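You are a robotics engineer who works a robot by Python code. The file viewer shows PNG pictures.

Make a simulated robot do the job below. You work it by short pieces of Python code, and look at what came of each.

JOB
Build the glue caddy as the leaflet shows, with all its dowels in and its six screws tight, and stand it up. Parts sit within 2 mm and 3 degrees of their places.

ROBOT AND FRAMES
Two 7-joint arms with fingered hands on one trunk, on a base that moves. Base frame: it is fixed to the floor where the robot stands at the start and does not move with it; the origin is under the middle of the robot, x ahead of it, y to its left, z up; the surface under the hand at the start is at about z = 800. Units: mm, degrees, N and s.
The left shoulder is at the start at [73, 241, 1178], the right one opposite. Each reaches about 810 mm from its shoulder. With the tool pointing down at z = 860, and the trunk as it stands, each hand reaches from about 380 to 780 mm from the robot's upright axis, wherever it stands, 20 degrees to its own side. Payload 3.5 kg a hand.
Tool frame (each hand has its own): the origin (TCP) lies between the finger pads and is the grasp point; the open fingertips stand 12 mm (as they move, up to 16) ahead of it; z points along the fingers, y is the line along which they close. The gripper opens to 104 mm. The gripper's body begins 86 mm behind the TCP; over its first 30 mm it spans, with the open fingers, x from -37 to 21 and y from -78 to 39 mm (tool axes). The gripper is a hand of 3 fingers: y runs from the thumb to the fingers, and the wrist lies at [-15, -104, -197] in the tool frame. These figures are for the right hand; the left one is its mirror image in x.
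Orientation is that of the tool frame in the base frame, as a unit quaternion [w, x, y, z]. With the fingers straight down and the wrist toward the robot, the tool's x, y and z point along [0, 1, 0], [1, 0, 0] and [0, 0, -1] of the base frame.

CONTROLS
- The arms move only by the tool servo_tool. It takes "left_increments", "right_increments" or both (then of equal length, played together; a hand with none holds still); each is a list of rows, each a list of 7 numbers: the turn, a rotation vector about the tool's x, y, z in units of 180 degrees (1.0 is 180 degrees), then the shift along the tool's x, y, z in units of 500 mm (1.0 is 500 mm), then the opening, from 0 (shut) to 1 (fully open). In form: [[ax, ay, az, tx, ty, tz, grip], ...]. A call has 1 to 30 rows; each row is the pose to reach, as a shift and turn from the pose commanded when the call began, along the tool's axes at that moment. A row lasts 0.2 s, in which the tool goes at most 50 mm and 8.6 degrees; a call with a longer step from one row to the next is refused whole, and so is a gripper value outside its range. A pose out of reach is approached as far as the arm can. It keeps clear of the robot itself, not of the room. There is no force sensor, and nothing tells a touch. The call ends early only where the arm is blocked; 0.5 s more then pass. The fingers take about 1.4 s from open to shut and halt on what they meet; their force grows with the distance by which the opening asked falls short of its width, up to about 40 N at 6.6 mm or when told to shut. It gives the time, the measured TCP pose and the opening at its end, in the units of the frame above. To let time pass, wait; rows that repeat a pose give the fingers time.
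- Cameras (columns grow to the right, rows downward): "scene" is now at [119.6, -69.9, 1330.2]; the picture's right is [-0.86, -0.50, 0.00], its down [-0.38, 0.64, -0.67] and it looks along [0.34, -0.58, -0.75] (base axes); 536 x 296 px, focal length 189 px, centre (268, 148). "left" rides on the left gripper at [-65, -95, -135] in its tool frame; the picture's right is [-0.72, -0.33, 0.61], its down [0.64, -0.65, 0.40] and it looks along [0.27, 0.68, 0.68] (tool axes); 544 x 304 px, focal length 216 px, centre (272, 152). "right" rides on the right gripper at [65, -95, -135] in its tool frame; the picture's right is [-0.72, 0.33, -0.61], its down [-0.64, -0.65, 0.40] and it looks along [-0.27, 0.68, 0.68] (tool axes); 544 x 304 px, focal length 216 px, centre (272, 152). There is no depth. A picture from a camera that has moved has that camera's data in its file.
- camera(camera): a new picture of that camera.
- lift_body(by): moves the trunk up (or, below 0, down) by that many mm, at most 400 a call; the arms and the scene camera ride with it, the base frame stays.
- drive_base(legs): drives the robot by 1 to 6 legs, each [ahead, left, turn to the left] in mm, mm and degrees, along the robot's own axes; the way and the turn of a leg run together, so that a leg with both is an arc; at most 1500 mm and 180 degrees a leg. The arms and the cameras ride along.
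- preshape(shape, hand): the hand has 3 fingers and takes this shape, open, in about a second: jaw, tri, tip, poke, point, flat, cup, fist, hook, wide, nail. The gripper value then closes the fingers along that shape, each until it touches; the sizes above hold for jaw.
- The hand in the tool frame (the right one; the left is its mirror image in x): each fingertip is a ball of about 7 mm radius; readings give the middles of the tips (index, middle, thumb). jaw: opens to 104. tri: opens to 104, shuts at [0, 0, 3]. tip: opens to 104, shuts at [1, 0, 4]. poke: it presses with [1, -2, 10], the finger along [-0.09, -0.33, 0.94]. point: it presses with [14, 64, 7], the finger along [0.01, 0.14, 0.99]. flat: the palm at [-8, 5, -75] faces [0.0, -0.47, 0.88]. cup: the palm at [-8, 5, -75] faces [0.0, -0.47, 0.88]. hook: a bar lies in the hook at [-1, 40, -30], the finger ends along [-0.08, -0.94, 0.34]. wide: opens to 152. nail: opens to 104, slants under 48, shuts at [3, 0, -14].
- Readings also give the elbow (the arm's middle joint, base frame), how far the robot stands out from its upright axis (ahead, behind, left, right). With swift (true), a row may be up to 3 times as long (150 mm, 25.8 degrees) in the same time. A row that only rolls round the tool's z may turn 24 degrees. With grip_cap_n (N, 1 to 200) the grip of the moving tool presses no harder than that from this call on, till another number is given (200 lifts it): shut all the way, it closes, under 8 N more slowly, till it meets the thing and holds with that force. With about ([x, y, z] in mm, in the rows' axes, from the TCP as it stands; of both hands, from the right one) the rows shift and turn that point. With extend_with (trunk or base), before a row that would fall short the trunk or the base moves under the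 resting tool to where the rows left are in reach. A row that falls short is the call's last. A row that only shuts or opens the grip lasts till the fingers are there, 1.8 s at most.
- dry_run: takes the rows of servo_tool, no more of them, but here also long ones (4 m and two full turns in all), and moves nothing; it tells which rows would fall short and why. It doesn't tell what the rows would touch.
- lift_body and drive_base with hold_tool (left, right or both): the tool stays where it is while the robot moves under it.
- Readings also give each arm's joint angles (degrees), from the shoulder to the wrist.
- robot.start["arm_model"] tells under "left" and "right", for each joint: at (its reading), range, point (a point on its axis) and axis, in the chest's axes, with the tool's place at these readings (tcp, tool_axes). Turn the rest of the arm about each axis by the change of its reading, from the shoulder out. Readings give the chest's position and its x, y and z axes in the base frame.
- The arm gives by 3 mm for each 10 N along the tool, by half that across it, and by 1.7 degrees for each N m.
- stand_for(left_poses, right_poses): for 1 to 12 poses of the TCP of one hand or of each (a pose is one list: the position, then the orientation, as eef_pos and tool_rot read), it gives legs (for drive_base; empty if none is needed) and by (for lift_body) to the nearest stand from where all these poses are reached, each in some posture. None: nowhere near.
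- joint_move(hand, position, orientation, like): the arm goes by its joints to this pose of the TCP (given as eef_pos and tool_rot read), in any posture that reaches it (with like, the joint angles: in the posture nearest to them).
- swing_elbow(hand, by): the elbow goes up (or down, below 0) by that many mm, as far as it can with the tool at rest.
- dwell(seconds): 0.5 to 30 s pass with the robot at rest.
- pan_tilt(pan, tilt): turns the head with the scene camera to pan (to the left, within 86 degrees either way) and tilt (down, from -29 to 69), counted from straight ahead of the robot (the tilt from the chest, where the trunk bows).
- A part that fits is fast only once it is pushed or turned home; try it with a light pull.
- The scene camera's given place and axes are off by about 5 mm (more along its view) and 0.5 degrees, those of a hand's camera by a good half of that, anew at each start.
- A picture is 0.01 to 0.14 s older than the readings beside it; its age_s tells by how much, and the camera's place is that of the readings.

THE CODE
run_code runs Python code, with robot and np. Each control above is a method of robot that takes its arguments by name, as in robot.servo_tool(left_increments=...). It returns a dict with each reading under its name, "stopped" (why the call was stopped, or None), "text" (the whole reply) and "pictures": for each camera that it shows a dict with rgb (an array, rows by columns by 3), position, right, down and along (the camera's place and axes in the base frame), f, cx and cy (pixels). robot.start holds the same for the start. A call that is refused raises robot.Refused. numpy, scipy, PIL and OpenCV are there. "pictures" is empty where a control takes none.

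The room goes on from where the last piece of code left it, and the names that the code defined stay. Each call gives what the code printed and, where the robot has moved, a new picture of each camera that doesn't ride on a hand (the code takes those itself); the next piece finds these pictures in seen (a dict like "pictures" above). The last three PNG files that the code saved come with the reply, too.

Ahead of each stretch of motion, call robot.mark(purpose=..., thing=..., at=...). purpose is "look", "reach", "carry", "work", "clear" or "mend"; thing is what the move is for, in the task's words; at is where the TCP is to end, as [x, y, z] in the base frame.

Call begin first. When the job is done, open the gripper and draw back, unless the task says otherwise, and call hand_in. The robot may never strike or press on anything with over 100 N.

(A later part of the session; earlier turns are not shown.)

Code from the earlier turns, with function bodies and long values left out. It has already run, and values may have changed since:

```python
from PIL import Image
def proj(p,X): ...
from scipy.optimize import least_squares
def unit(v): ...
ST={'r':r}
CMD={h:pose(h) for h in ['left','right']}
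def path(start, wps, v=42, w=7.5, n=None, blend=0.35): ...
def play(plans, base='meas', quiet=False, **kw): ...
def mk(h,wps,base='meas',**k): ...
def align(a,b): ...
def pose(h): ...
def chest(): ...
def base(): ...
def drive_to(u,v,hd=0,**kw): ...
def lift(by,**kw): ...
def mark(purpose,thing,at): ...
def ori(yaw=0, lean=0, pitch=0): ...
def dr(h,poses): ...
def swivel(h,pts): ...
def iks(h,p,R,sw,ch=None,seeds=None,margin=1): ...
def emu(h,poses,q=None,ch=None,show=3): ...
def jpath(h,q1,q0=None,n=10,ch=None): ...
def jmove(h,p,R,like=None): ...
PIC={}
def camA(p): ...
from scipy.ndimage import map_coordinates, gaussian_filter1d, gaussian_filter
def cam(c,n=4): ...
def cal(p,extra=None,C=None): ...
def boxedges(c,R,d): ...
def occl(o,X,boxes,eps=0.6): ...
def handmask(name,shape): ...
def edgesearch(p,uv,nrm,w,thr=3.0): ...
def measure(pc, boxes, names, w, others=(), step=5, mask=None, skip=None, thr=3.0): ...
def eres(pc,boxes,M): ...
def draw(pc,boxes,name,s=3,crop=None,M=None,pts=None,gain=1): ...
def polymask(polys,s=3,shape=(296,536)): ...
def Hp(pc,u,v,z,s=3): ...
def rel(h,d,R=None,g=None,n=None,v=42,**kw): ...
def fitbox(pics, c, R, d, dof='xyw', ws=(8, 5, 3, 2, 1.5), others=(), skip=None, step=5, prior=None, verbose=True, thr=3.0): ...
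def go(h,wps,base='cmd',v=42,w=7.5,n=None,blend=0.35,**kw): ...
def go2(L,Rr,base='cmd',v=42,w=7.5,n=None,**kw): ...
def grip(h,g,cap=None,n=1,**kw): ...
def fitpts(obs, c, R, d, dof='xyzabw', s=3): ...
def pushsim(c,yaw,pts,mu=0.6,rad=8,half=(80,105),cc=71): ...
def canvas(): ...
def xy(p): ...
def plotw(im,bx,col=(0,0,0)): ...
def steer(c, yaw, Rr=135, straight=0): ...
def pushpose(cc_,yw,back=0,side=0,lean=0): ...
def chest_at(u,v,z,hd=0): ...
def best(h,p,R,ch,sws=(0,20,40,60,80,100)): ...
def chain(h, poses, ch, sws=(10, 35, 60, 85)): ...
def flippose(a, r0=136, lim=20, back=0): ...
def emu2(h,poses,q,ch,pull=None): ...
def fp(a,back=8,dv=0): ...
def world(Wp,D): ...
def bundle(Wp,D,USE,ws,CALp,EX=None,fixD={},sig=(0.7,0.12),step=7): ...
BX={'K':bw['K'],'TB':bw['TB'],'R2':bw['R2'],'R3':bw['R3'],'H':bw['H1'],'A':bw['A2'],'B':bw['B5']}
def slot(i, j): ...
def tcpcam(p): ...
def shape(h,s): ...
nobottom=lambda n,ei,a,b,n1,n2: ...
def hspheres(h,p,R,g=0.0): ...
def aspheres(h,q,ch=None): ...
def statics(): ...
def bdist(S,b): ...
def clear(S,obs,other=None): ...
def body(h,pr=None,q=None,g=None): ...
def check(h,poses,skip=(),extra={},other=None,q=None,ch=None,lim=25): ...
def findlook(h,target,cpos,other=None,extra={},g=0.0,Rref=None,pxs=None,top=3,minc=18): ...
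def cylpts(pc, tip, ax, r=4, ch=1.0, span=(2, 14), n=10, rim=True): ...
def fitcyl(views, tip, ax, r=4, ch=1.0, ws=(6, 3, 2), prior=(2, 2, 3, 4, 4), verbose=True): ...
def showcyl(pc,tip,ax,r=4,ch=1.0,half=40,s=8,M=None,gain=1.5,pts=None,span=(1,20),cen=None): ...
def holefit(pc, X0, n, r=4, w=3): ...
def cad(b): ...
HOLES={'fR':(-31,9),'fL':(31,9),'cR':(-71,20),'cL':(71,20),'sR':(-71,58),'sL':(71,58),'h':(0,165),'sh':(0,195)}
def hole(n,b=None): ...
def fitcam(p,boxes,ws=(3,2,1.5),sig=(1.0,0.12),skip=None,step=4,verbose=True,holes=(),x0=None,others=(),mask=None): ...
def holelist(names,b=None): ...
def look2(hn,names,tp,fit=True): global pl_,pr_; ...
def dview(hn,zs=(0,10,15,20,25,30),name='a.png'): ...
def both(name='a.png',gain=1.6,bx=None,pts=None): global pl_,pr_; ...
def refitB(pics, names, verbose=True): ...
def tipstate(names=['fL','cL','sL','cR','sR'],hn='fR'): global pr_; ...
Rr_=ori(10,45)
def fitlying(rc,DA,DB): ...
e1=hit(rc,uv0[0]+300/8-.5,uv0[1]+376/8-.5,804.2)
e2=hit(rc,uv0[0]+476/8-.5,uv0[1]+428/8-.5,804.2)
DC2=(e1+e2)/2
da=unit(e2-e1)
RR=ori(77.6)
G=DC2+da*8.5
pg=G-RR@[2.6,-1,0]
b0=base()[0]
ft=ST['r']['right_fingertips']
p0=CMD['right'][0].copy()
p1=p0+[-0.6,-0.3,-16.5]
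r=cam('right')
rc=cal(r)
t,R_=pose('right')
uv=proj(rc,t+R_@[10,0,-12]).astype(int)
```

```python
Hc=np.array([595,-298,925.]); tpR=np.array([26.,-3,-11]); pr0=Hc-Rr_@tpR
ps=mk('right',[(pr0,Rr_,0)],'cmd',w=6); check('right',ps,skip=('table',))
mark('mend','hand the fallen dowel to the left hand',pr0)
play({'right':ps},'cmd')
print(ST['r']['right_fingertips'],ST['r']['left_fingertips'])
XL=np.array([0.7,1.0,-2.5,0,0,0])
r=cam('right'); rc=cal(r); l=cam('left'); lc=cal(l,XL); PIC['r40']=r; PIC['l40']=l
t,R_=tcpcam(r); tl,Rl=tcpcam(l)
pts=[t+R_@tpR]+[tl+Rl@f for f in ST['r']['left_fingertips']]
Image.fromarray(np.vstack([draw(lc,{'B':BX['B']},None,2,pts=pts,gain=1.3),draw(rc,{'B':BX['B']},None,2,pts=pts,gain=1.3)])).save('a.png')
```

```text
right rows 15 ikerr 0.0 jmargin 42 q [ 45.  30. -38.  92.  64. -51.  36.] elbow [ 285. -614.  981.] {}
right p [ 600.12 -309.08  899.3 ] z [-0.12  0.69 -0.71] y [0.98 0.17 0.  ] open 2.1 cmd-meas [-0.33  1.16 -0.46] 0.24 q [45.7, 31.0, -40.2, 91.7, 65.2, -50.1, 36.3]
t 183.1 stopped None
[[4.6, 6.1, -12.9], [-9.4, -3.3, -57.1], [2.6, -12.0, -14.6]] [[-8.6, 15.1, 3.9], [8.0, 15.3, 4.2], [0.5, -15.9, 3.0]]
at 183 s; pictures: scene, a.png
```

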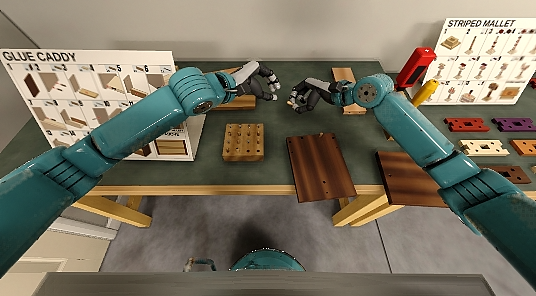

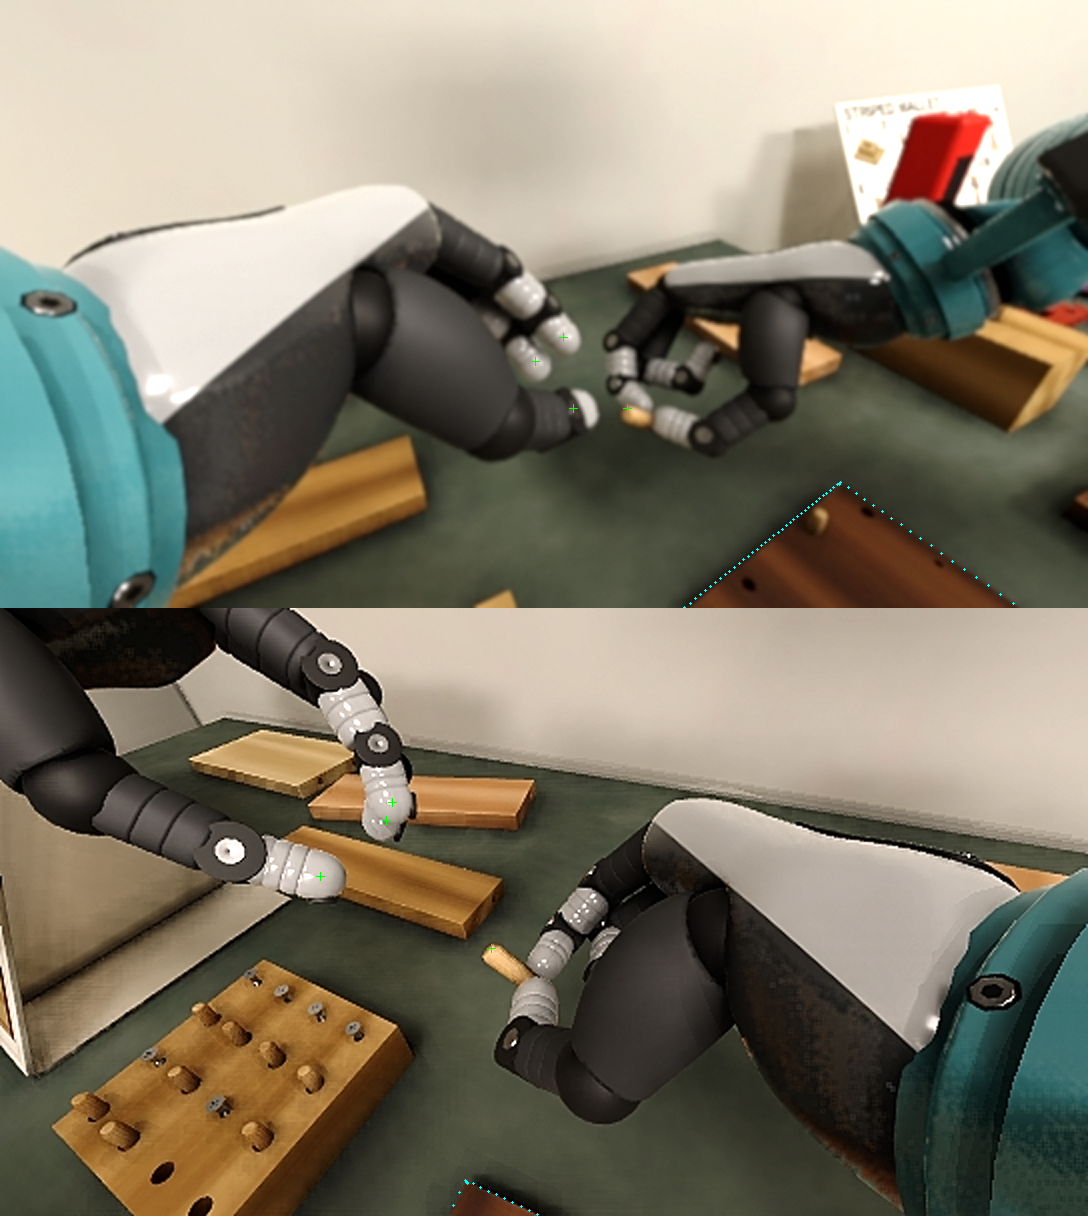

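```python
(tq,aq),M=fitcyl([(lc,(t,R_),(2,12),False),(rc,(t,R_),(2,12),True)],tpR+[-1,-3,0],np.array([1.,-0.12,0])/np.linalg.norm([1.,-0.12,0]),prior=(3,3,3,10,10),ws=(4,3,2))
a=showcyl(lc,t+R_@tq,R_@aq,M=M[0],gain=1.2,half=25,s=12,span=(1,29),pts=[t+R_@f for f in ST['r']['right_fingertips']]); b=showcyl(rc,t+R_@tq,R_@aq,M=M[1],gain=1.2,half=25,s=12,span=(1,29),pts=[t+R_@f for f in ST['r']['right_fingertips']])
Image.fromarray(np.hstack([a,b])).save('a.png')
print('in left tool',Rl.T@(t+R_@tq-tl),Rl.T@R_@aq)
```

```text
cyl tip [25.43 -3.34 -8.99] axis [ 0.99 -0.1  -0.02] sd [0.32 0.59 0.5  4.32 3.72] n [20, 25]
in left tool [ 1.64 -0.3  61.69] [-0.05 -0.09 -0.99]
at 183 s; pictures: a.png
```

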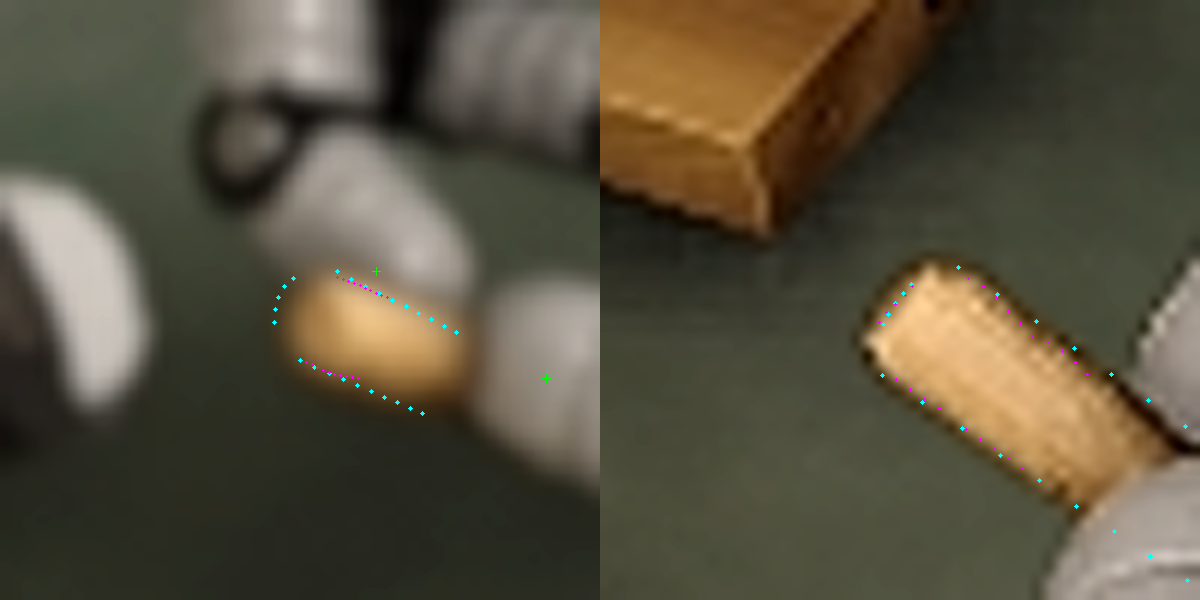

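```python
E=t+R_@tq; aw=unit(R_@aq*0.8-Rl[:,2]*0.2)
Rl2=align(Rl[:,2],-aw)@Rl; tl2=E-Rl2@[0.2,1.8,-1.6]
dp=CMD['left'][0]-tl; dR=CMD['left'][1]@Rl.T
mark('mend','take the dowel by its free end',tl2)
go('left',[(tl2+dp+aw*22,dR@Rl2,0.16),(tl2+dp,dR@Rl2,0.16)],v=16)
r=cam('right'); rc=cal(r); l=cam('left'); lc=cal(l,XL)
t,R_=tcpcam(r); tl,Rl=tcpcam(l); E=t+R_@tq
print('in left tool',Rl.T@(E-tl),Rl.T@R_@aq,ST['r']['left_fingertips'])
pts=[tl+Rl@f for f in ST['r']['left_fingertips']]
Image.fromarray(np.hstack([showcyl(lc,E,R_@aq,gain=1.2,half=40,s=8,span=(1,29),pts=pts),showcyl(rc,E,R_@aq,gain=1.2,half=40,s=8,span=(1,29),pts=pts)])).save('a.png')
```

```text
left p [ 590.56 -297.7   921.1 ] z [ 0.2  -0.67 -0.72] y [ 0.96 -0.03  0.29] open 17.9 cmd-meas [ 2.02 -0.58  0.42] 0.17 q [48.5, 19.3, -58.2, 100.4, 12.3, -44.9, 77.9]
t 184.5 stopped None
in left tool [ 0.3   1.36 -2.31] [-0.01 -0.02 -1.  ] [[-8.6, 15.1, 3.9], [8.0, 15.3, 4.2], [0.5, -15.9, 3.0]]
at 185 s; pictures: scene, a.png
```

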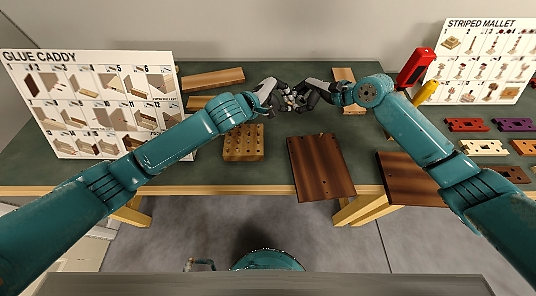

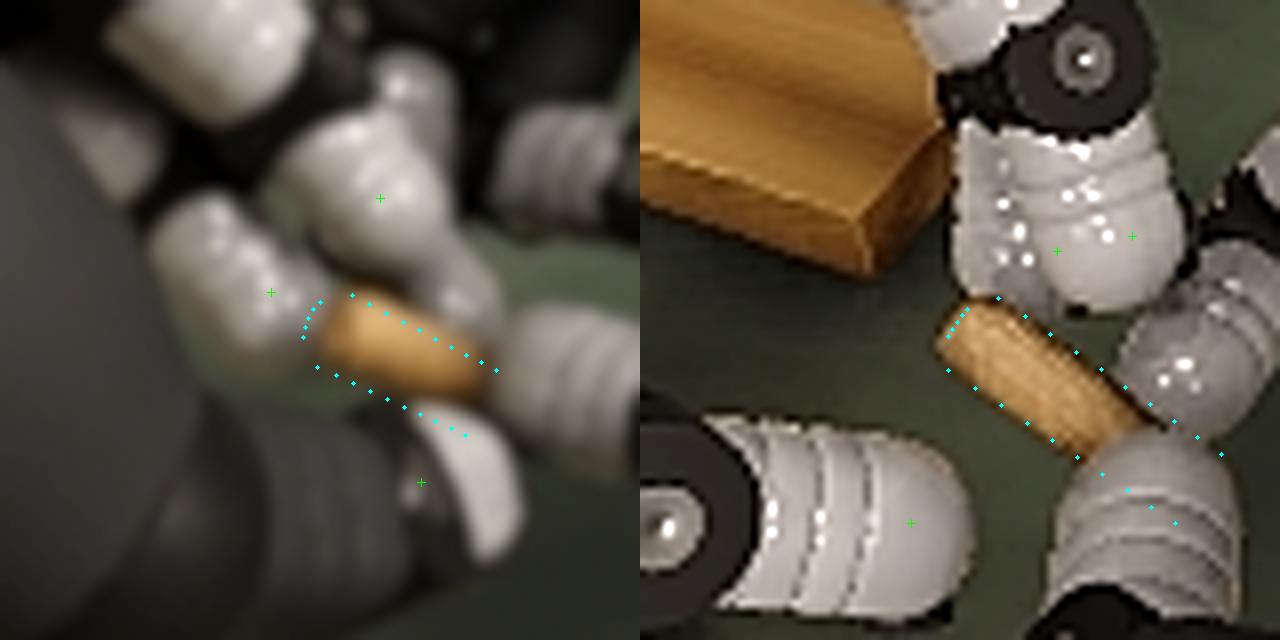

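```python
p0,R0=CMD['left']; p1=p0+R0@[-1.4,0,0.3]
play({'left':[(p1,R0,0.16)]},'cmd',quiet=True)
grip('left',0,cap=5)
grip('right',0.25)
r=cam('right'); rc=cal(r); l=cam('left'); lc=cal(l,XL); tl,Rl=tcpcam(l)
print(ST['r']['left_fingertips'])
pts=[tl+Rl@f for f in ST['r']['left_fingertips']]
Image.fromarray(np.hstack([showcyl(lc,tl+Rl@[0,2,28],Rl[:,2],gain=1.2,half=40,s=8,span=(1,29),pts=pts),showcyl(rc,tl+Rl@[0,2,28],Rl[:,2],gain=1.2,half=40,s=8,span=(1,29),pts=pts)])).save('a.png')
```

```text
left p [ 592.73 -300.18  922.6 ] z [ 0.2  -0.67 -0.72] y [ 0.96 -0.03  0.29] open 1.4 cmd-meas [-0.39  0.66 -0.41] 0.17 q [48.6, 19.1, -58.2, 100.4, 12.3, -45.1, 77.9]
t 186.5 stopped None
tips [[-7.8, 5.6, 4.1], [9.0, 6.8, 2.6], [-0.6, -6.6, 3.2]]
right p [ 600.03 -309.12  899.4 ] z [-0.12  0.69 -0.71] y [0.98 0.18 0.  ] open 25.6 cmd-meas [-0.24  1.2  -0.56] 0.29 q [45.7, 31.0, -40.2, 91.8, 65.2, -50.1, 36.3]
t 187.8 stopped None
tips [[2.0, 19.4, -14.3], [-9.3, -4.4, -48.0], [2.0, -21.0, -15.5]]
[[-9.1, 4.6, 4.3], [8.6, 6.9, 3.9], [-0.6, -6.6, 3.2]]
at 188 s; pictures: scene, a.png
```

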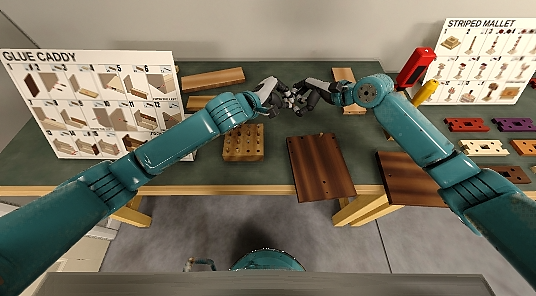

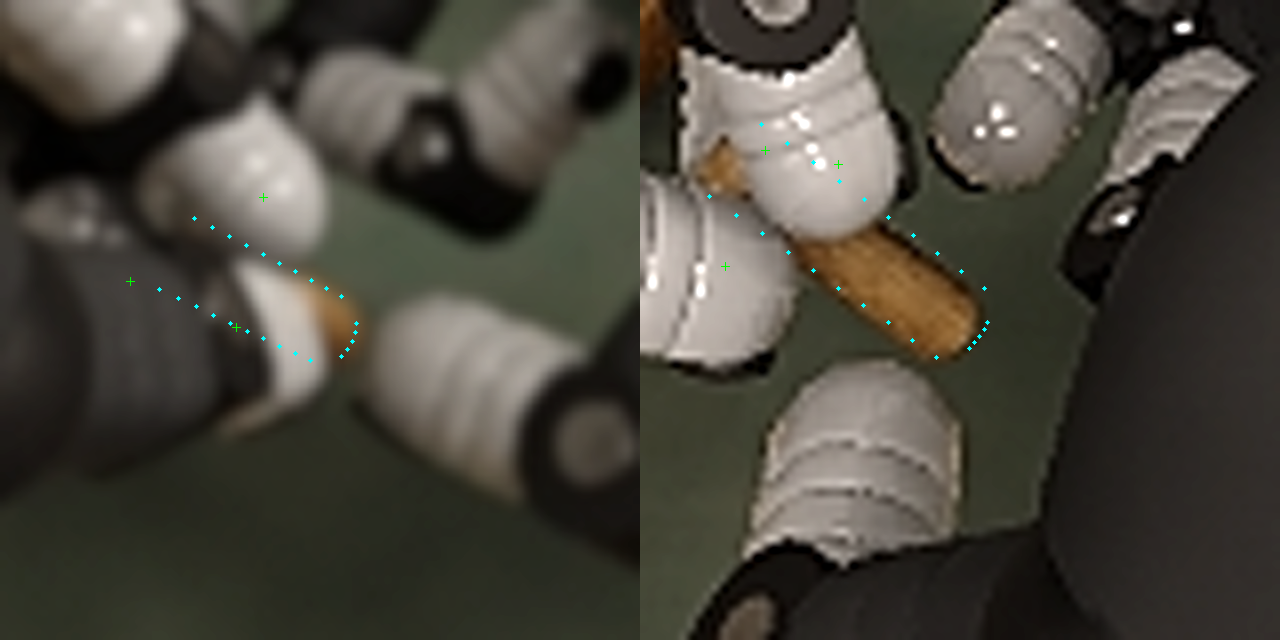

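```python
tpL=np.array([0,1.5,27.5]); RL=ori(-15); hL=hole('fL'); pL=hL+[0,0,7]-RL@tpL
pl_c,Rl_c=CMD['left']
Lp=mk('left',[(pl_c-Rl_c[:,2]*22,Rl_c,0),(pL+[0,10,45],RL,0),(pL,RL,0)],'cmd',v=35,w=6)
ql=check('left',Lp,other=np.array([[0,0,0,1.]]))
oth=body('left',(pL,RL),ql,0)
for cp in ([480,-490,890],[450,-470,890],[470,-480,920],[440,-450,880]):
    print(cp); res=findlook('right',hL+[0,0,8],np.array(cp,float),other=oth,g=0.25,top=2)
```

```text
left rows 11 ikerr 0.0 jmargin 20 q [ 65.  -3. -76.  82.  22. -81.  63.] elbow [ 361.  -39. 1026.] {'B': (22, 10)}
[480, -490, 890]
turn 61 clear 26 55 (124, 150) [ 627. -397.  852.] [ 0.37  0.58 -0.73] jm 49
turn 61 clear 29 55 (74, 150) [ 639. -413.  866.] [ 0.48  0.57 -0.67] jm 48
[450, -470, 890]
turn 51 clear 21 57 (74, 150) [ 620. -440.  848.] [ 0.54  0.46 -0.7 ] jm 53
turn 56 clear 20 30 (144, 230) [ 604. -382.  873.] [ 0.4   0.73 -0.55] jm 42
[470, -480, 920]
turn 37 clear 27 48 (144, 230) [ 611. -392.  855.] [ 0.2   0.74 -0.64] jm 48
turn 38 clear 31 55 (84, 220) [ 625. -423.  855.] [ 0.35  0.65 -0.68] jm 53
[440, -450, 880]
turn 59 clear 19 40 (144, 230) [ 604. -380.  874.] [ 0.52  0.67 -0.53] jm 59
turn 61 clear 19 32 (84, 220) [ 614. -414.  878.] [ 0.65  0.57 -0.5 ] jm 54
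at 188 s; pictures: none, as the robot has not moved
```

```python
res=findlook('right',hL+[0,0,8],np.array([470,-480,915.]),other=oth,g=0.25,top=1); pR,RR=res[0]
pr_c,Rr_c=CMD['right']
Lw=[(pl_c-Rl_c[:,2]*20,Rl_c,0),(pL+[0,10,45],RL,0),(pL,RL,0)]; Rw=[(pr_c+Rl_c[:,2]*15+[0,-10,0],Rr_c,0.25),(pR,RR,0.25)]
Lp=mk('left',Lw,'cmd',v=32,w=6); Rp=mk('right',Rw,'cmd',n=len(Lp)-4); Rp+= [Rp[-1]]*(len(Lp)-len(Rp))
print([round(clear(hspheres('left',*a),{},hspheres('right',*b))['other']) for a,b in zip(Lp,Rp)])
check('right',Rp,other=oth)
mark('carry','dowel to the second floor hole',pL)
play({'left':Lp,'right':Rp},'cmd')
print(ST['r']['left_fingertips'])
def fc(c,names,**kw):
    x0=XL if c=='left' else None
    return fitcam(cam(c),{'B':BX['B']},skip=nobottom,holes=holelist(names),sig=(2,0.2),ws=(4,3,2,1.5),x0=x0,**kw)
pl_=fc('left',['cL','sL','cR','sR']); pr_=fc('right',['fL','cL','sL','cR','sR']); tl,Rl=pl_['tcp']; print(tl,CMD['left'][0])
Image.fromarray(np.vstack([draw(pl_,{'B':BX['B']},None,2,pts=[hole(n) for n in HOLES],gain=1.5),draw(pr_,{'B':BX['B']},None,2,pts=[hole(n) for n in HOLES],gain=1.5)])).save('a.png')
(tpL,axL),M=fitcyl([(pr_,(tl,Rl),(2,14),True)],tpL,np.array([0,0,1.]),prior=(1.2,1.2,2,4,4),ws=(6,3,2)); print('tip-hole',tl+Rl@tpL-hL)
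Image.fromarray(np.hstack([showcyl(pl_,tl+Rl@tpL,Rl@axL,pts=[hL],gain=2.5),showcyl(pr_,tl+Rl@tpL,Rl@axL,pts=[hL],M=M[0],gain=2)])).save('b.png')
```

```text
turn 37 clear 25 41 (144, 230) [ 611. -391.  853.] [ 0.21  0.76 -0.62] jm 46
[36, 49, 55, 59, 62, 66, 65, 62, 56, 43, 34]
right rows 11 ikerr 0.0 jmargin 48 q [ 27.  25. -15.  76. 107. -44. -51.] elbow [ 222. -600.  932.] {'other': (-25, 0)}
left p [ 538.3  -347.97  850.9 ] z [ 0.  0. -1.] y [ 0.97 -0.26  0.  ] open 0.0 cmd-meas [0.53 0.62 1.8 ] 0.12 q [68.4, -1.9, -80.4, 81.9, 25.1, -79.6, 66.4]
right p [ 611.44 -392.26  853.9 ] z [ 0.21  0.76 -0.62] y [0.76 0.27 0.59] open 25.6 cmd-meas [-0.22  1.13 -0.79] 0.2 q [28.0, 27.5, -18.9, 76.2, 110.8, -41.4, -51.5]
t 190.3 stopped None
[[-9.1, 4.6, 4.3], [8.6, 6.9, 3.9], [-0.6, -7.1, 2.6]]
camfit left [ 2.24 -0.99  2.08 -0.15  0.12 -0.18] n 53 med 1.88 holes 1 [0.2]
camfit right [-1.81  0.2  -0.45  0.01 -0.    0.05] n 56 med 0.1 holes 2 [0. 0.]
[ 541.   -351.2   850.29] [ 538.83 -347.36  852.7 ]
cyl tip [-0.13 -1.02 30.4 ] axis [-0.01  0.08  1.  ] sd [1.1  0.39 0.78 2.07 3.94] n [21]
tip-hole [-0.32 -3.34  1.7 ]
at 190 s; pictures: scene, a.png, b.png
```

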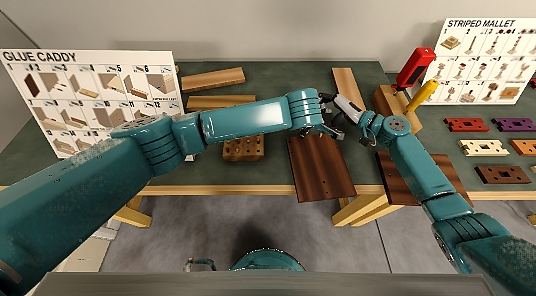

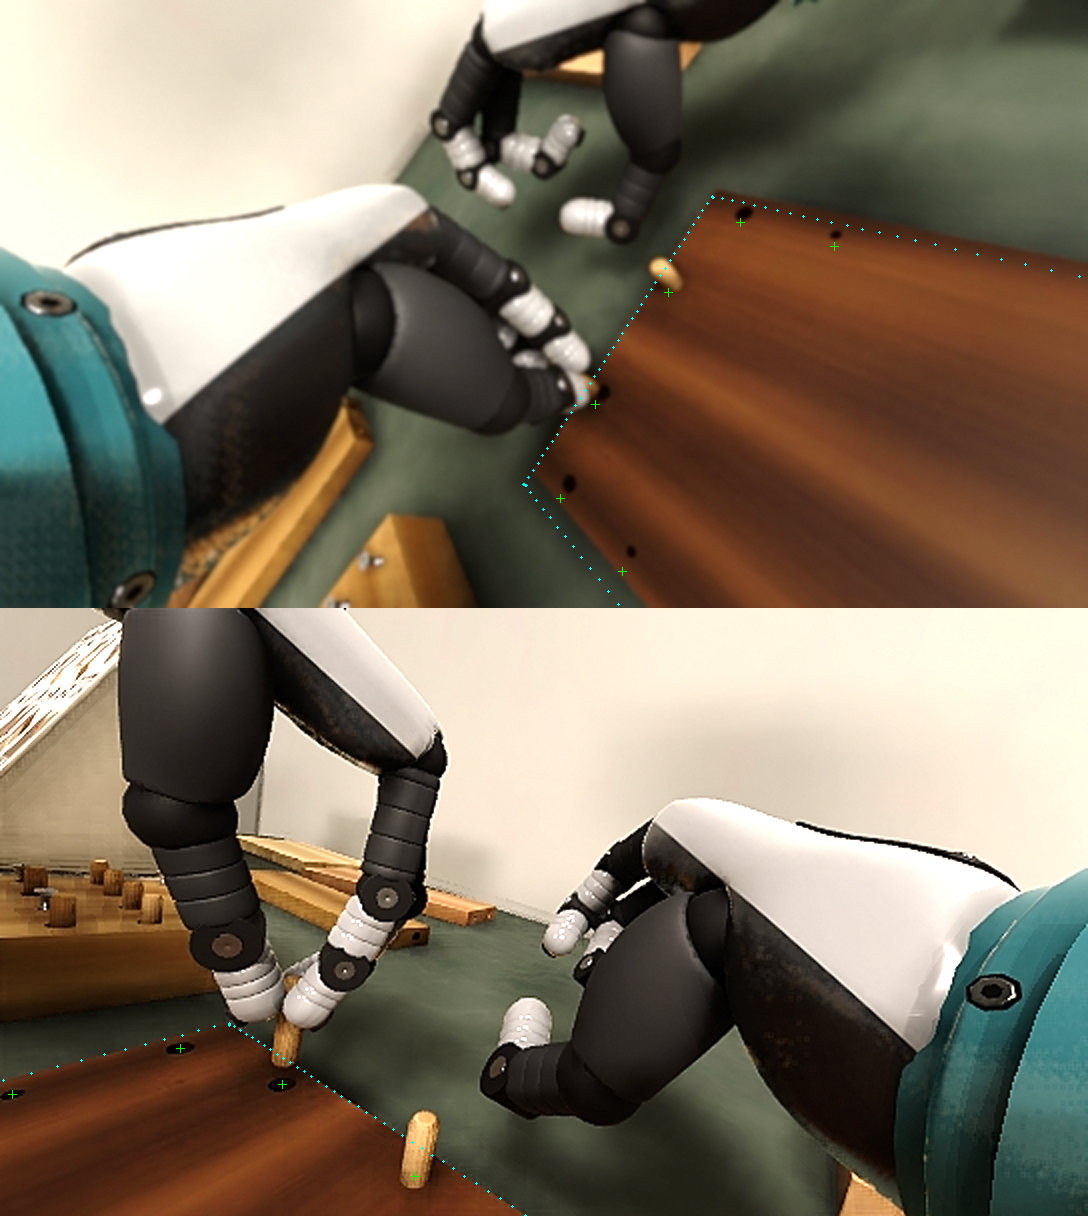

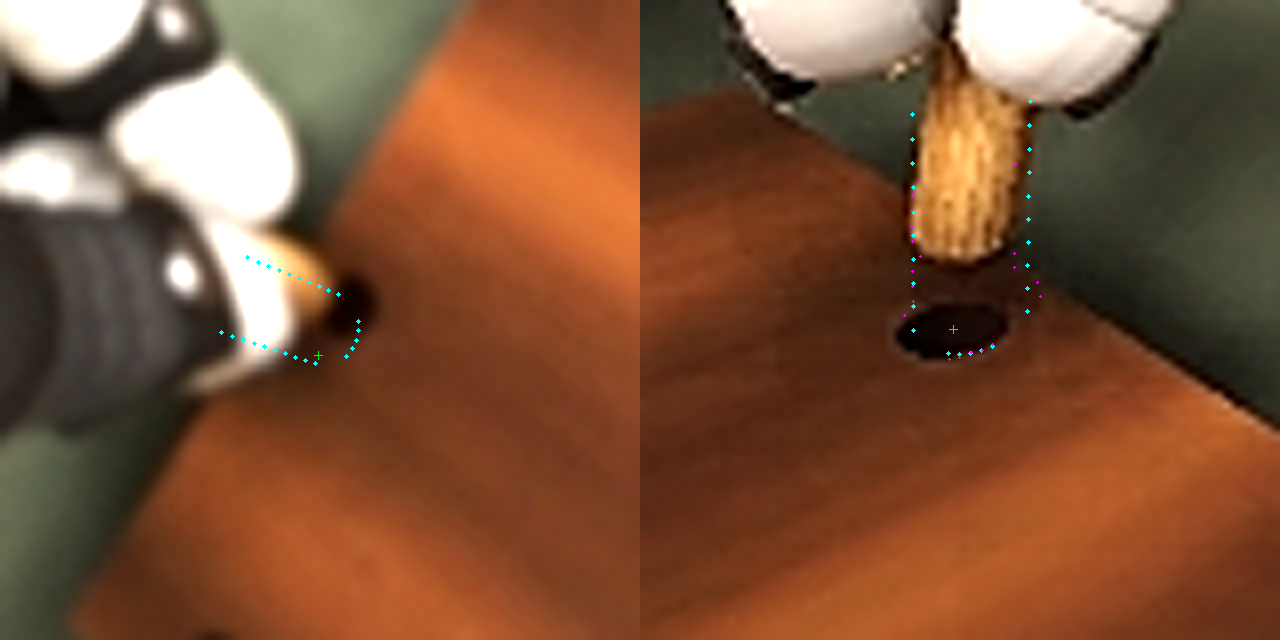

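```python
def blobinit(p,pts,x0,rad=12,sig=(4,0.3),rs=None):
    # shift the camera so that the given dark holes fall on the darkest blobs nearby
    g=p['rgb'].astype(float).mean(2); g=np.log(gaussian_filter(g,1.2)+5)-np.log(gaussian_filter(g,5)+5); q=cal(p,x0)
    uv=np.array([proj(q,X) for X in pts]); ok=[(rad<a<544-rad and rad<b<304-rad) for a,b in uv]; uv=uv[ok]; pts=np.array(pts)[ok]
    best=min(((map_coordinates(g,[uv[:,1]+dy,uv[:,0]+dx],order=1).sum(),dx,dy) for dx in np.arange(-rad,rad,.5) for dy in np.arange(-rad,rad,.5)))
    m=[]
    for a in uv+best[1:]:
        m.append(a+min(((map_coordinates(g,[[a[1]+dy],[a[0]+dx]],order=1)[0],dx,dy) for dx in np.arange(-2.5,2.6,.25) for dy in np.arange(-2.5,2.6,.25)))[1:])
    s=least_squares(lambda x:np.r_[(proj(cal(p,x),pts)-np.array(m)).ravel()/0.5,(x-x0)/np.repeat(sig,3)],x0,loss='soft_l1'); return s.x
def fc(c,names,boxes=None,p=None,init=True,holes=None,**kw):
    p=cam(c) if p is None else p; x0=XL.copy() if c=='left' else np.zeros(6); hs=holelist(names) if holes is None else holes
    if init and len(hs): x0=blobinit(p,[h[0] for h in hs],x0)
    q=fitcam(p,boxes or {'B':BX['B']},skip=nobottom,holes=hs,sig=(4,0.2),ws=(3,2,1.5),x0=x0,**kw); return q
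pl_=fc('left',['cL','sL','cR','sR']); tl,Rl=pl_['tcp']; print(tl,CMD['left'][0],pose('left')[0])
(tpL,axL),M=fitcyl([(pr_,(tl,Rl),(2,12),True),(pl_,(tl,Rl),(1,5),False)],np.array([0,1.5,26.5]),np.array([0,0,1.]),prior=(1.2,1.2,2,4,4),ws=(3,2)); print('tip-hole',tl+Rl@tpL-hL)
Image.fromarray(np.hstack([showcyl(pl_,tl+Rl@tpL,Rl@axL,pts=[hL],M=M[1],gain=2),showcyl(pr_,tl+Rl@tpL,Rl@axL,pts=[hL],M=M[0],gain=2)])).save('b.png')
```

```text
camfit left [-1.08  3.74 -2.7  -0.03 -0.   -0.  ] n 69 med 0.12 holes 2 [0.  0.1]
[ 537.4  -345.84  854.04] [ 538.83 -347.36  852.7 ] [ 538.3  -347.97  850.9 ]
cyl tip [-0.44  2.26 27.56] axis [ 0.02 -0.03  1.  ] sd [0.34 0.32 0.36 2.18 3.67] n [18, 14]
tip-hole [-0.75  0.95  8.29]
at 190 s; pictures: b.png
```

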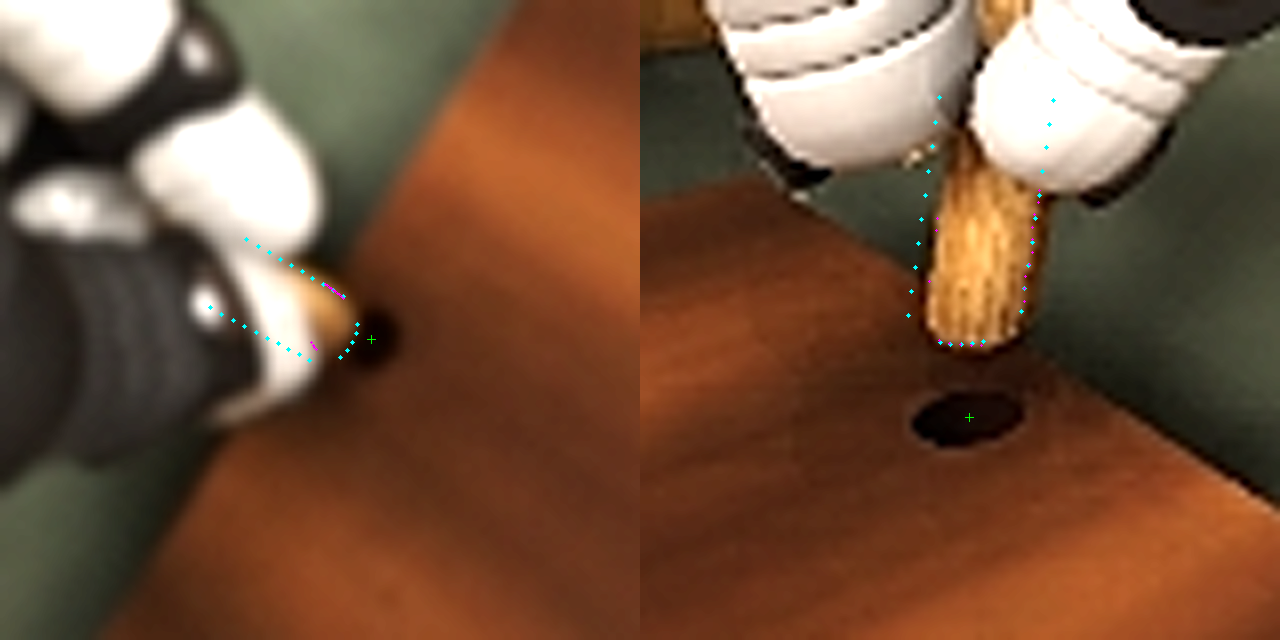

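```python
rel('left',[0.3,-0.6,-7],n=3)
def look3(h,hX,names,tp,ax,boxes=None,holes=None,r=3.7,pri=(1,1,1.5,3,3),span=(2,12),own=True,gain=2):
    global pl_,pr_
    pl_=fc('left',names,boxes,holes=holes,verbose=False); pr_=fc('right',names,boxes,holes=holes,verbose=False); po,pt=(pl_,pr_) if h=='left' else (pr_,pl_); t,R_=po['tcp']
    print('by own cam',t+R_@tp-hX,'cmd-true',CMD[h][0]-t)
    (tq,aq),M=fitcyl([(pt,(t,R_),span,True)]+([(po,(t,R_),(1,5),False)] if own else []),tp,ax,r=r,prior=pri,ws=(2.5,2),verbose=False); print('tip',tq,'ax',aq.round(3),'tip-hole',t+R_@tq-hX)
    Image.fromarray(np.hstack([showcyl(po,t+R_@tq,R_@aq,r=r,pts=[hX],M=M[1] if own else None,gain=gain),showcyl(pt,t+R_@tq,R_@aq,r=r,pts=[hX],M=M[0],gain=gain)])).save('b.png')
    return t,R_,tq,aq
t,R_,tq,aq=look3('left',hL,['cL','sL','cR','sR'],tpL,axL)
```

```text
left p [ 540.47 -348.3   846.5 ] z [ 0. -0. -1.] y [ 0.97 -0.26  0.  ] open 0.0 cmd-meas [-1.34  0.34 -0.8 ] 0.12 q [70.4, -1.7, -84.0, 80.9, 27.2, -77.1, 69.0]
t 191.2 stopped None
by own cam [0.63 0.51 2.19] cmd-true [ 0.33 -1.73 -2.24]
tip [-0.32  2.77 28.1 ] ax [ 0.02 -0.05  1.  ] tip-hole [1.16 0.49 1.65]
at 191 s; pictures: scene, b.png
```

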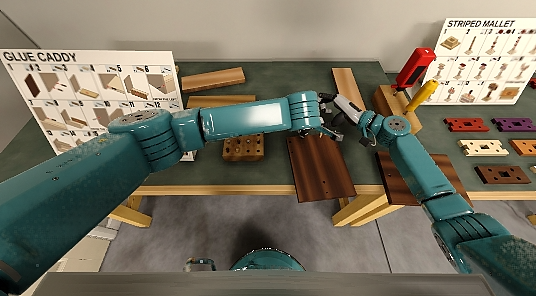

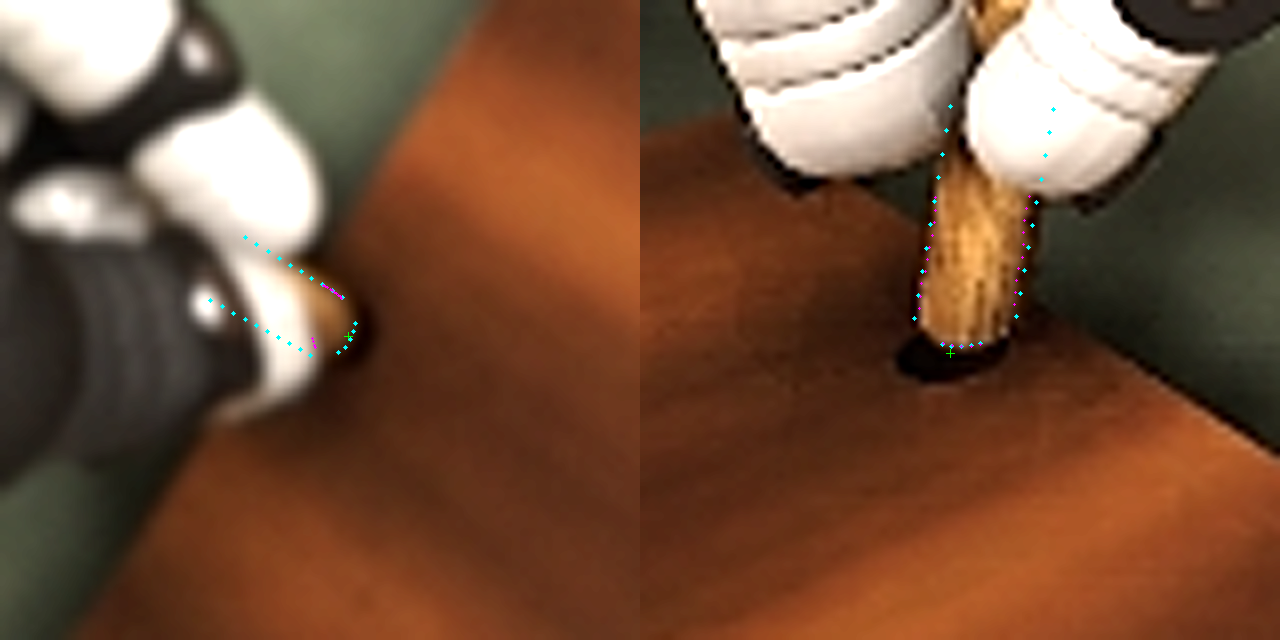

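```python
p0,R0=CMD['left']; mark('work','start the dowel in the second floor hole',p0+[-0.8,-0.4,-9.5])
play({'left':[(p0+[-0.9,-0.5,-0.8],R0,0),(p0+[-0.9,-0.5,-2.5],R0,0),(p0+[-0.8,-0.4,-4.5],R0,0),(p0+[-0.8,-0.4,-7],R0,0),(p0+[-0.8,-0.4,-9.5],R0,0)]},'cmd')
print(ST['r']['left_fingertips'])
pl_=fc('left',['cL','sL','cR','sR'],verbose=False); pr_=fc('right',['cL','sL','cR','sR'],verbose=False); t,R_=pl_['tcp']; print('tip-hole if no slip',t+R_@tq-hL,'cmd-true',CMD['left'][0]-t)
uv=proj(pr_,hL+[0,0,14]).astype(int); draw(pr_,{},'a.png',8,(uv[0]-40,uv[1]-40,uv[0]+40,uv[1]+40),pts=[hL+[0,0,z] for z in (0,10,20,25,30)],gain=1.8);
```

```text
left p [ 537.38 -349.74  838.6 ] z [ 0. -0. -1.] y [ 0.97 -0.26  0.  ] open 0.0 cmd-meas [ 0.95  1.38 -2.4 ] 0.26 q [72.2, -1.8, -87.7, 80.5, 28.8, -75.2, 72.0]
t 192.5 stopped None
[[-7.7, 4.9, 3.2], [8.9, 3.9, 2.6], [-0.8, -5.6, 3.1]]
tip-hole if no slip [-2.1  -1.75 -5.94] cmd-true [ 2.9   0.06 -4.14]
at 193 s; pictures: scene, a.png
```

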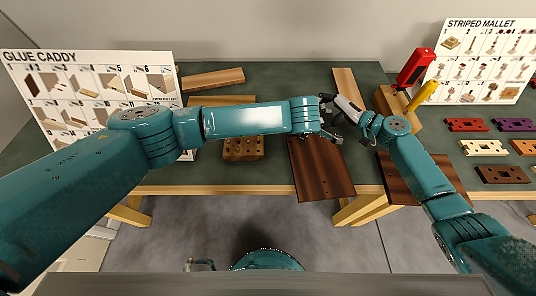

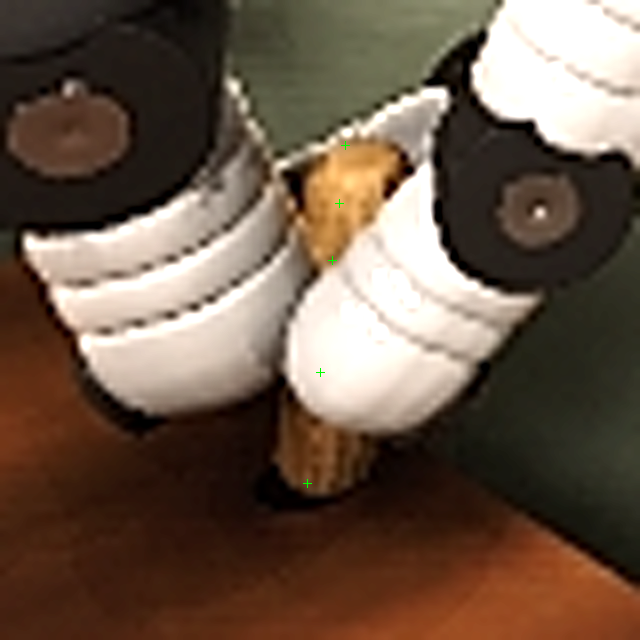

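```python
mark('mend','lift the dowel off the rim of the hole',CMD['left'][0]+[0,0,4.5])
rel('left',[0,0,4.5],n=2)
print(ST['r']['left_fingertips'])
t,R_,tq,aq=look3('left',hL,['cL','sL','cR','sR'],np.array([0.5,4.5,22.5]),np.array([0,0,1.]),pri=(2,2,2,4,4),span=(2,9),own=False)
```

```text
left p [ 539.04 -348.76  840.  ] z [ 0.  0. -1.] y [ 0.97 -0.26  0.  ] open 0.0 cmd-meas [-0.71  0.4   0.7 ] 0.14 q [72.4, -1.6, -87.4, 80.8, 29.1, -75.6, 71.9]
t 193.4 stopped None
[[-9.1, 5.1, 3.9], [9.5, 3.9, 2.8], [-1.9, -5.6, 3.0]]
by own cam [0.3  0.04 0.83] cmd-true [ 2.3  -1.31 -0.81]
tip [ 1.02  5.5  22.03] ax [ 0.01 -0.04  1.  ] tip-hole [1.4  0.29 1.3 ]
at 193 s; pictures: scene, b.png
```

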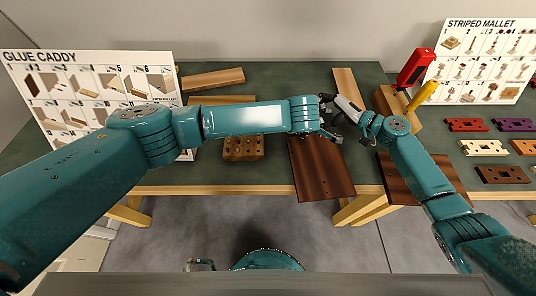

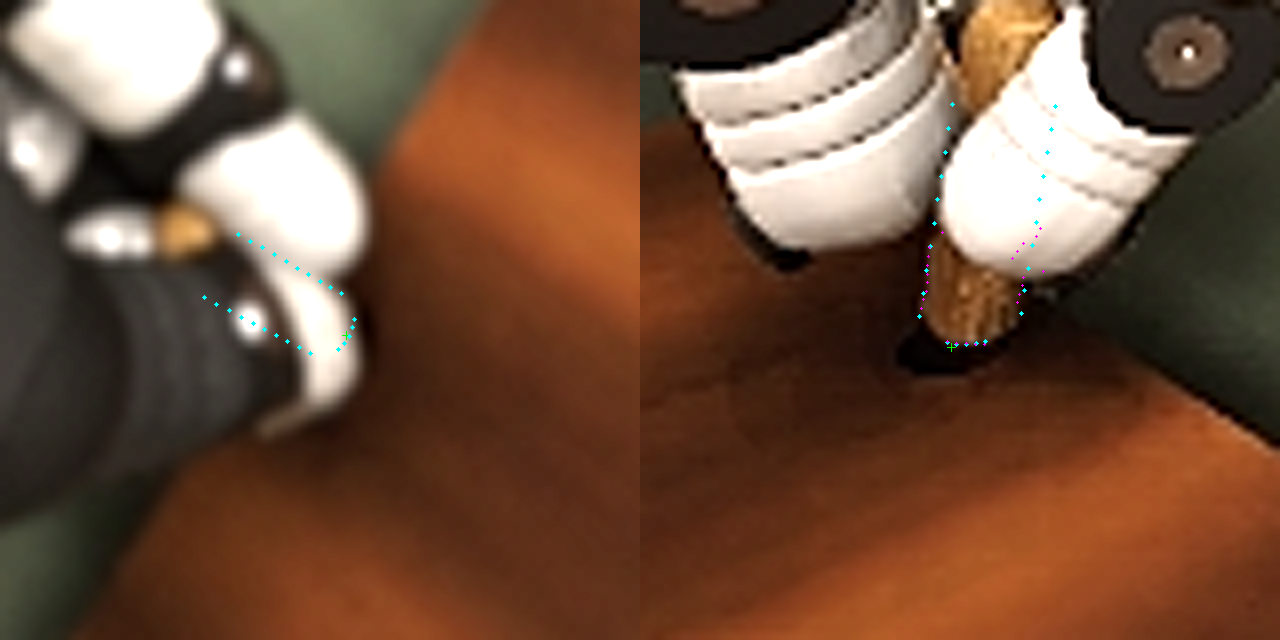

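```python
tip=t+R_@tq; top=tip-R_@aq*30
ims=[]
for p in (pl_,pr_):
    uv=proj(p,(tip+top)/2).astype(int); im=showcyl(p,top,-(R_@aq),r=3.8,half=32,s=10,span=(1,29),pts=[top,tip,hL],cen=(tip+top)/2,gain=1.3); ims.append(im); print(uv-32)
Image.fromarray(np.hstack(ims)).save('a.png')
```

```text
[247 153]
[113 182]
at 193 s; pictures: a.png
```

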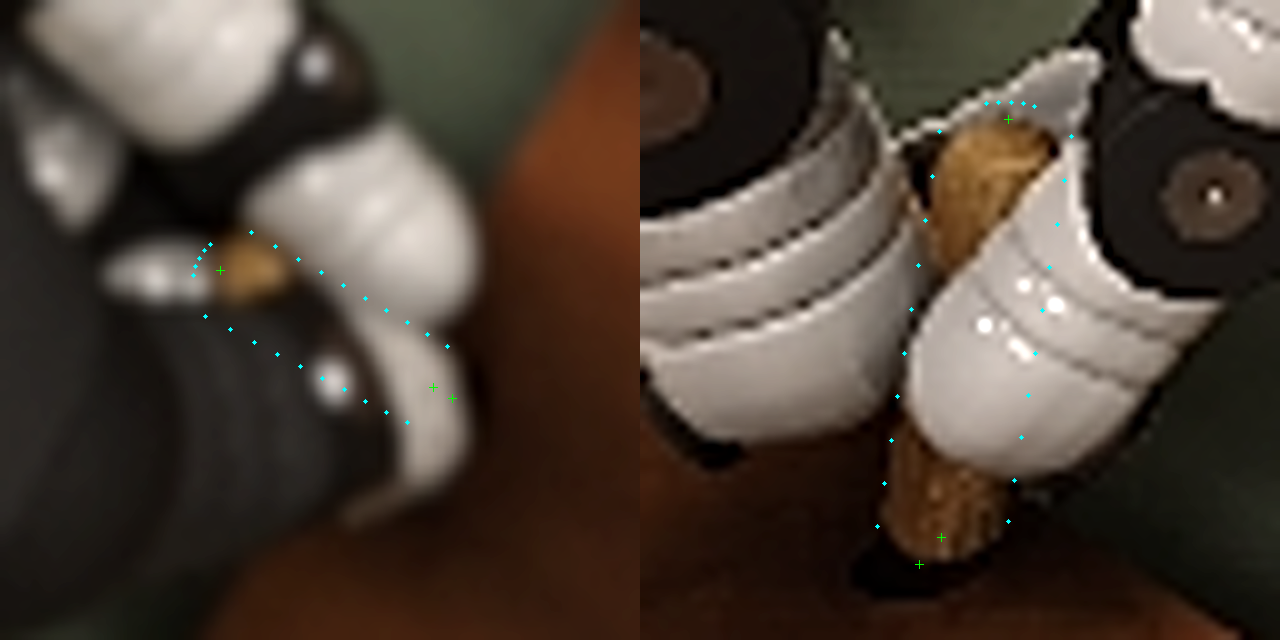

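```python
mark('carry','dowel to the second floor hole',CMD['left'][0]+[-1.4,-0.1,0.3])
rel('left',[-1.4,-0.1,0.3],n=2)
t,R_,tq2,aq2=look3('left',hL,['cL','sL','cR','sR'],tq,aq,pri=(1,1,1,3,3),span=(2,7),own=False)
```

```text
left p [ 536.51 -349.44  840.8 ] z [ 0. -0. -1.] y [ 0.97 -0.26  0.  ] open 0.0 cmd-meas [0.42 0.98 0.2 ] 0.27 q [72.4, -1.6, -87.5, 81.1, 29.0, -75.8, 72.1]
t 194.1 stopped None
by own cam [0.62 0.11 2.08] cmd-true [ 1.67 -1.25 -1.29]
tip [ 1.27  5.18 22.07] ax [ 0.01 -0.04  1.  ] tip-hole [0.38 0.44 2.04]
at 194 s; pictures: scene, b.png
```

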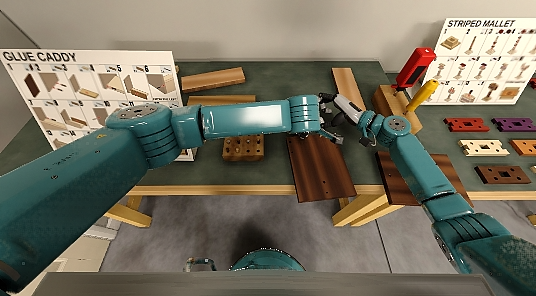

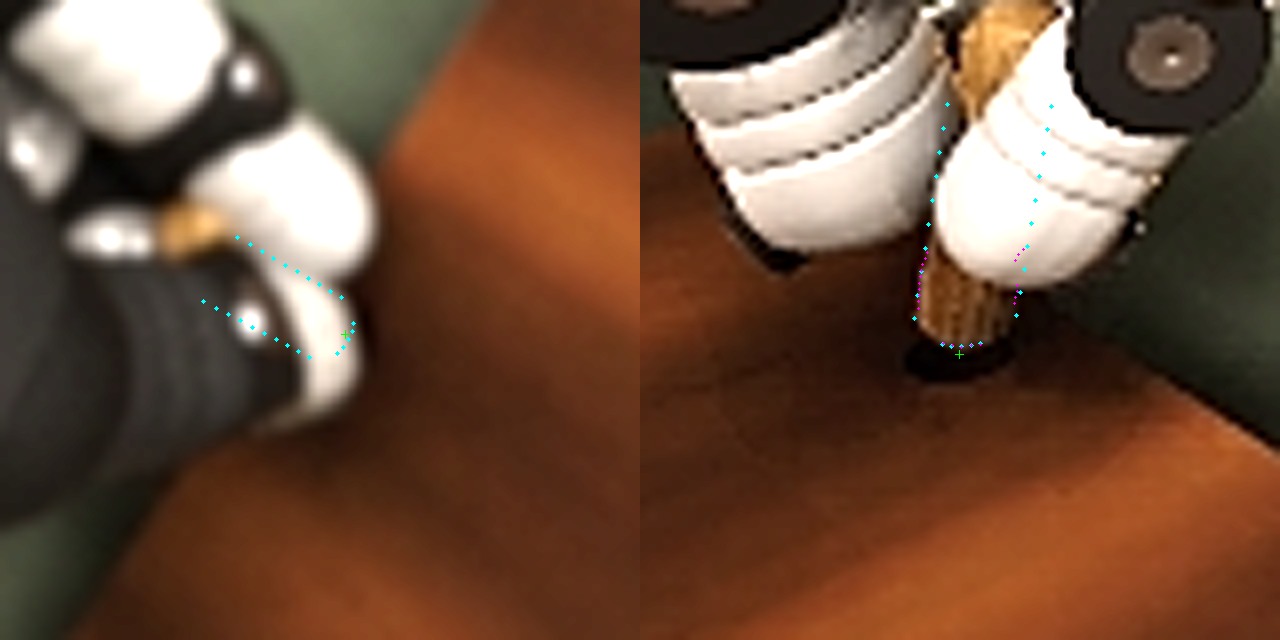

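```python
rel('left',[-0.3,-0.4,-3.8],n=3)
t,R_,tq3,aq3=look3('left',hL,['cL','sL','cR','sR'],tq2,aq2,pri=(.3,.3,.3,1,1),span=(3,7),own=False)
print(ST['r']['left_fingertips'])
```

```text
left p [ 535.45 -349.75  836.6 ] z [ 0. -0. -1.] y [ 0.97 -0.26  0.  ] open 0.0 cmd-meas [1.18 0.89 0.6 ] 0.27 q [71.9, -1.7, -87.7, 80.7, 28.6, -75.5, 72.2]
t 195.0 stopped None
by own cam [-1.03  0.65 -1.49] cmd-true [ 2.74 -1.89 -1.57]
tip [ 1.29  5.75 21.87] ax [ 0.01 -0.05  1.  ] tip-hole [-0.48  0.53 -1.3 ]
[[-9.6, 4.8, 4.3], [9.5, 3.9, 2.8], [-1.4, -5.1, 2.9]]
at 195 s; pictures: scene, b.png
```

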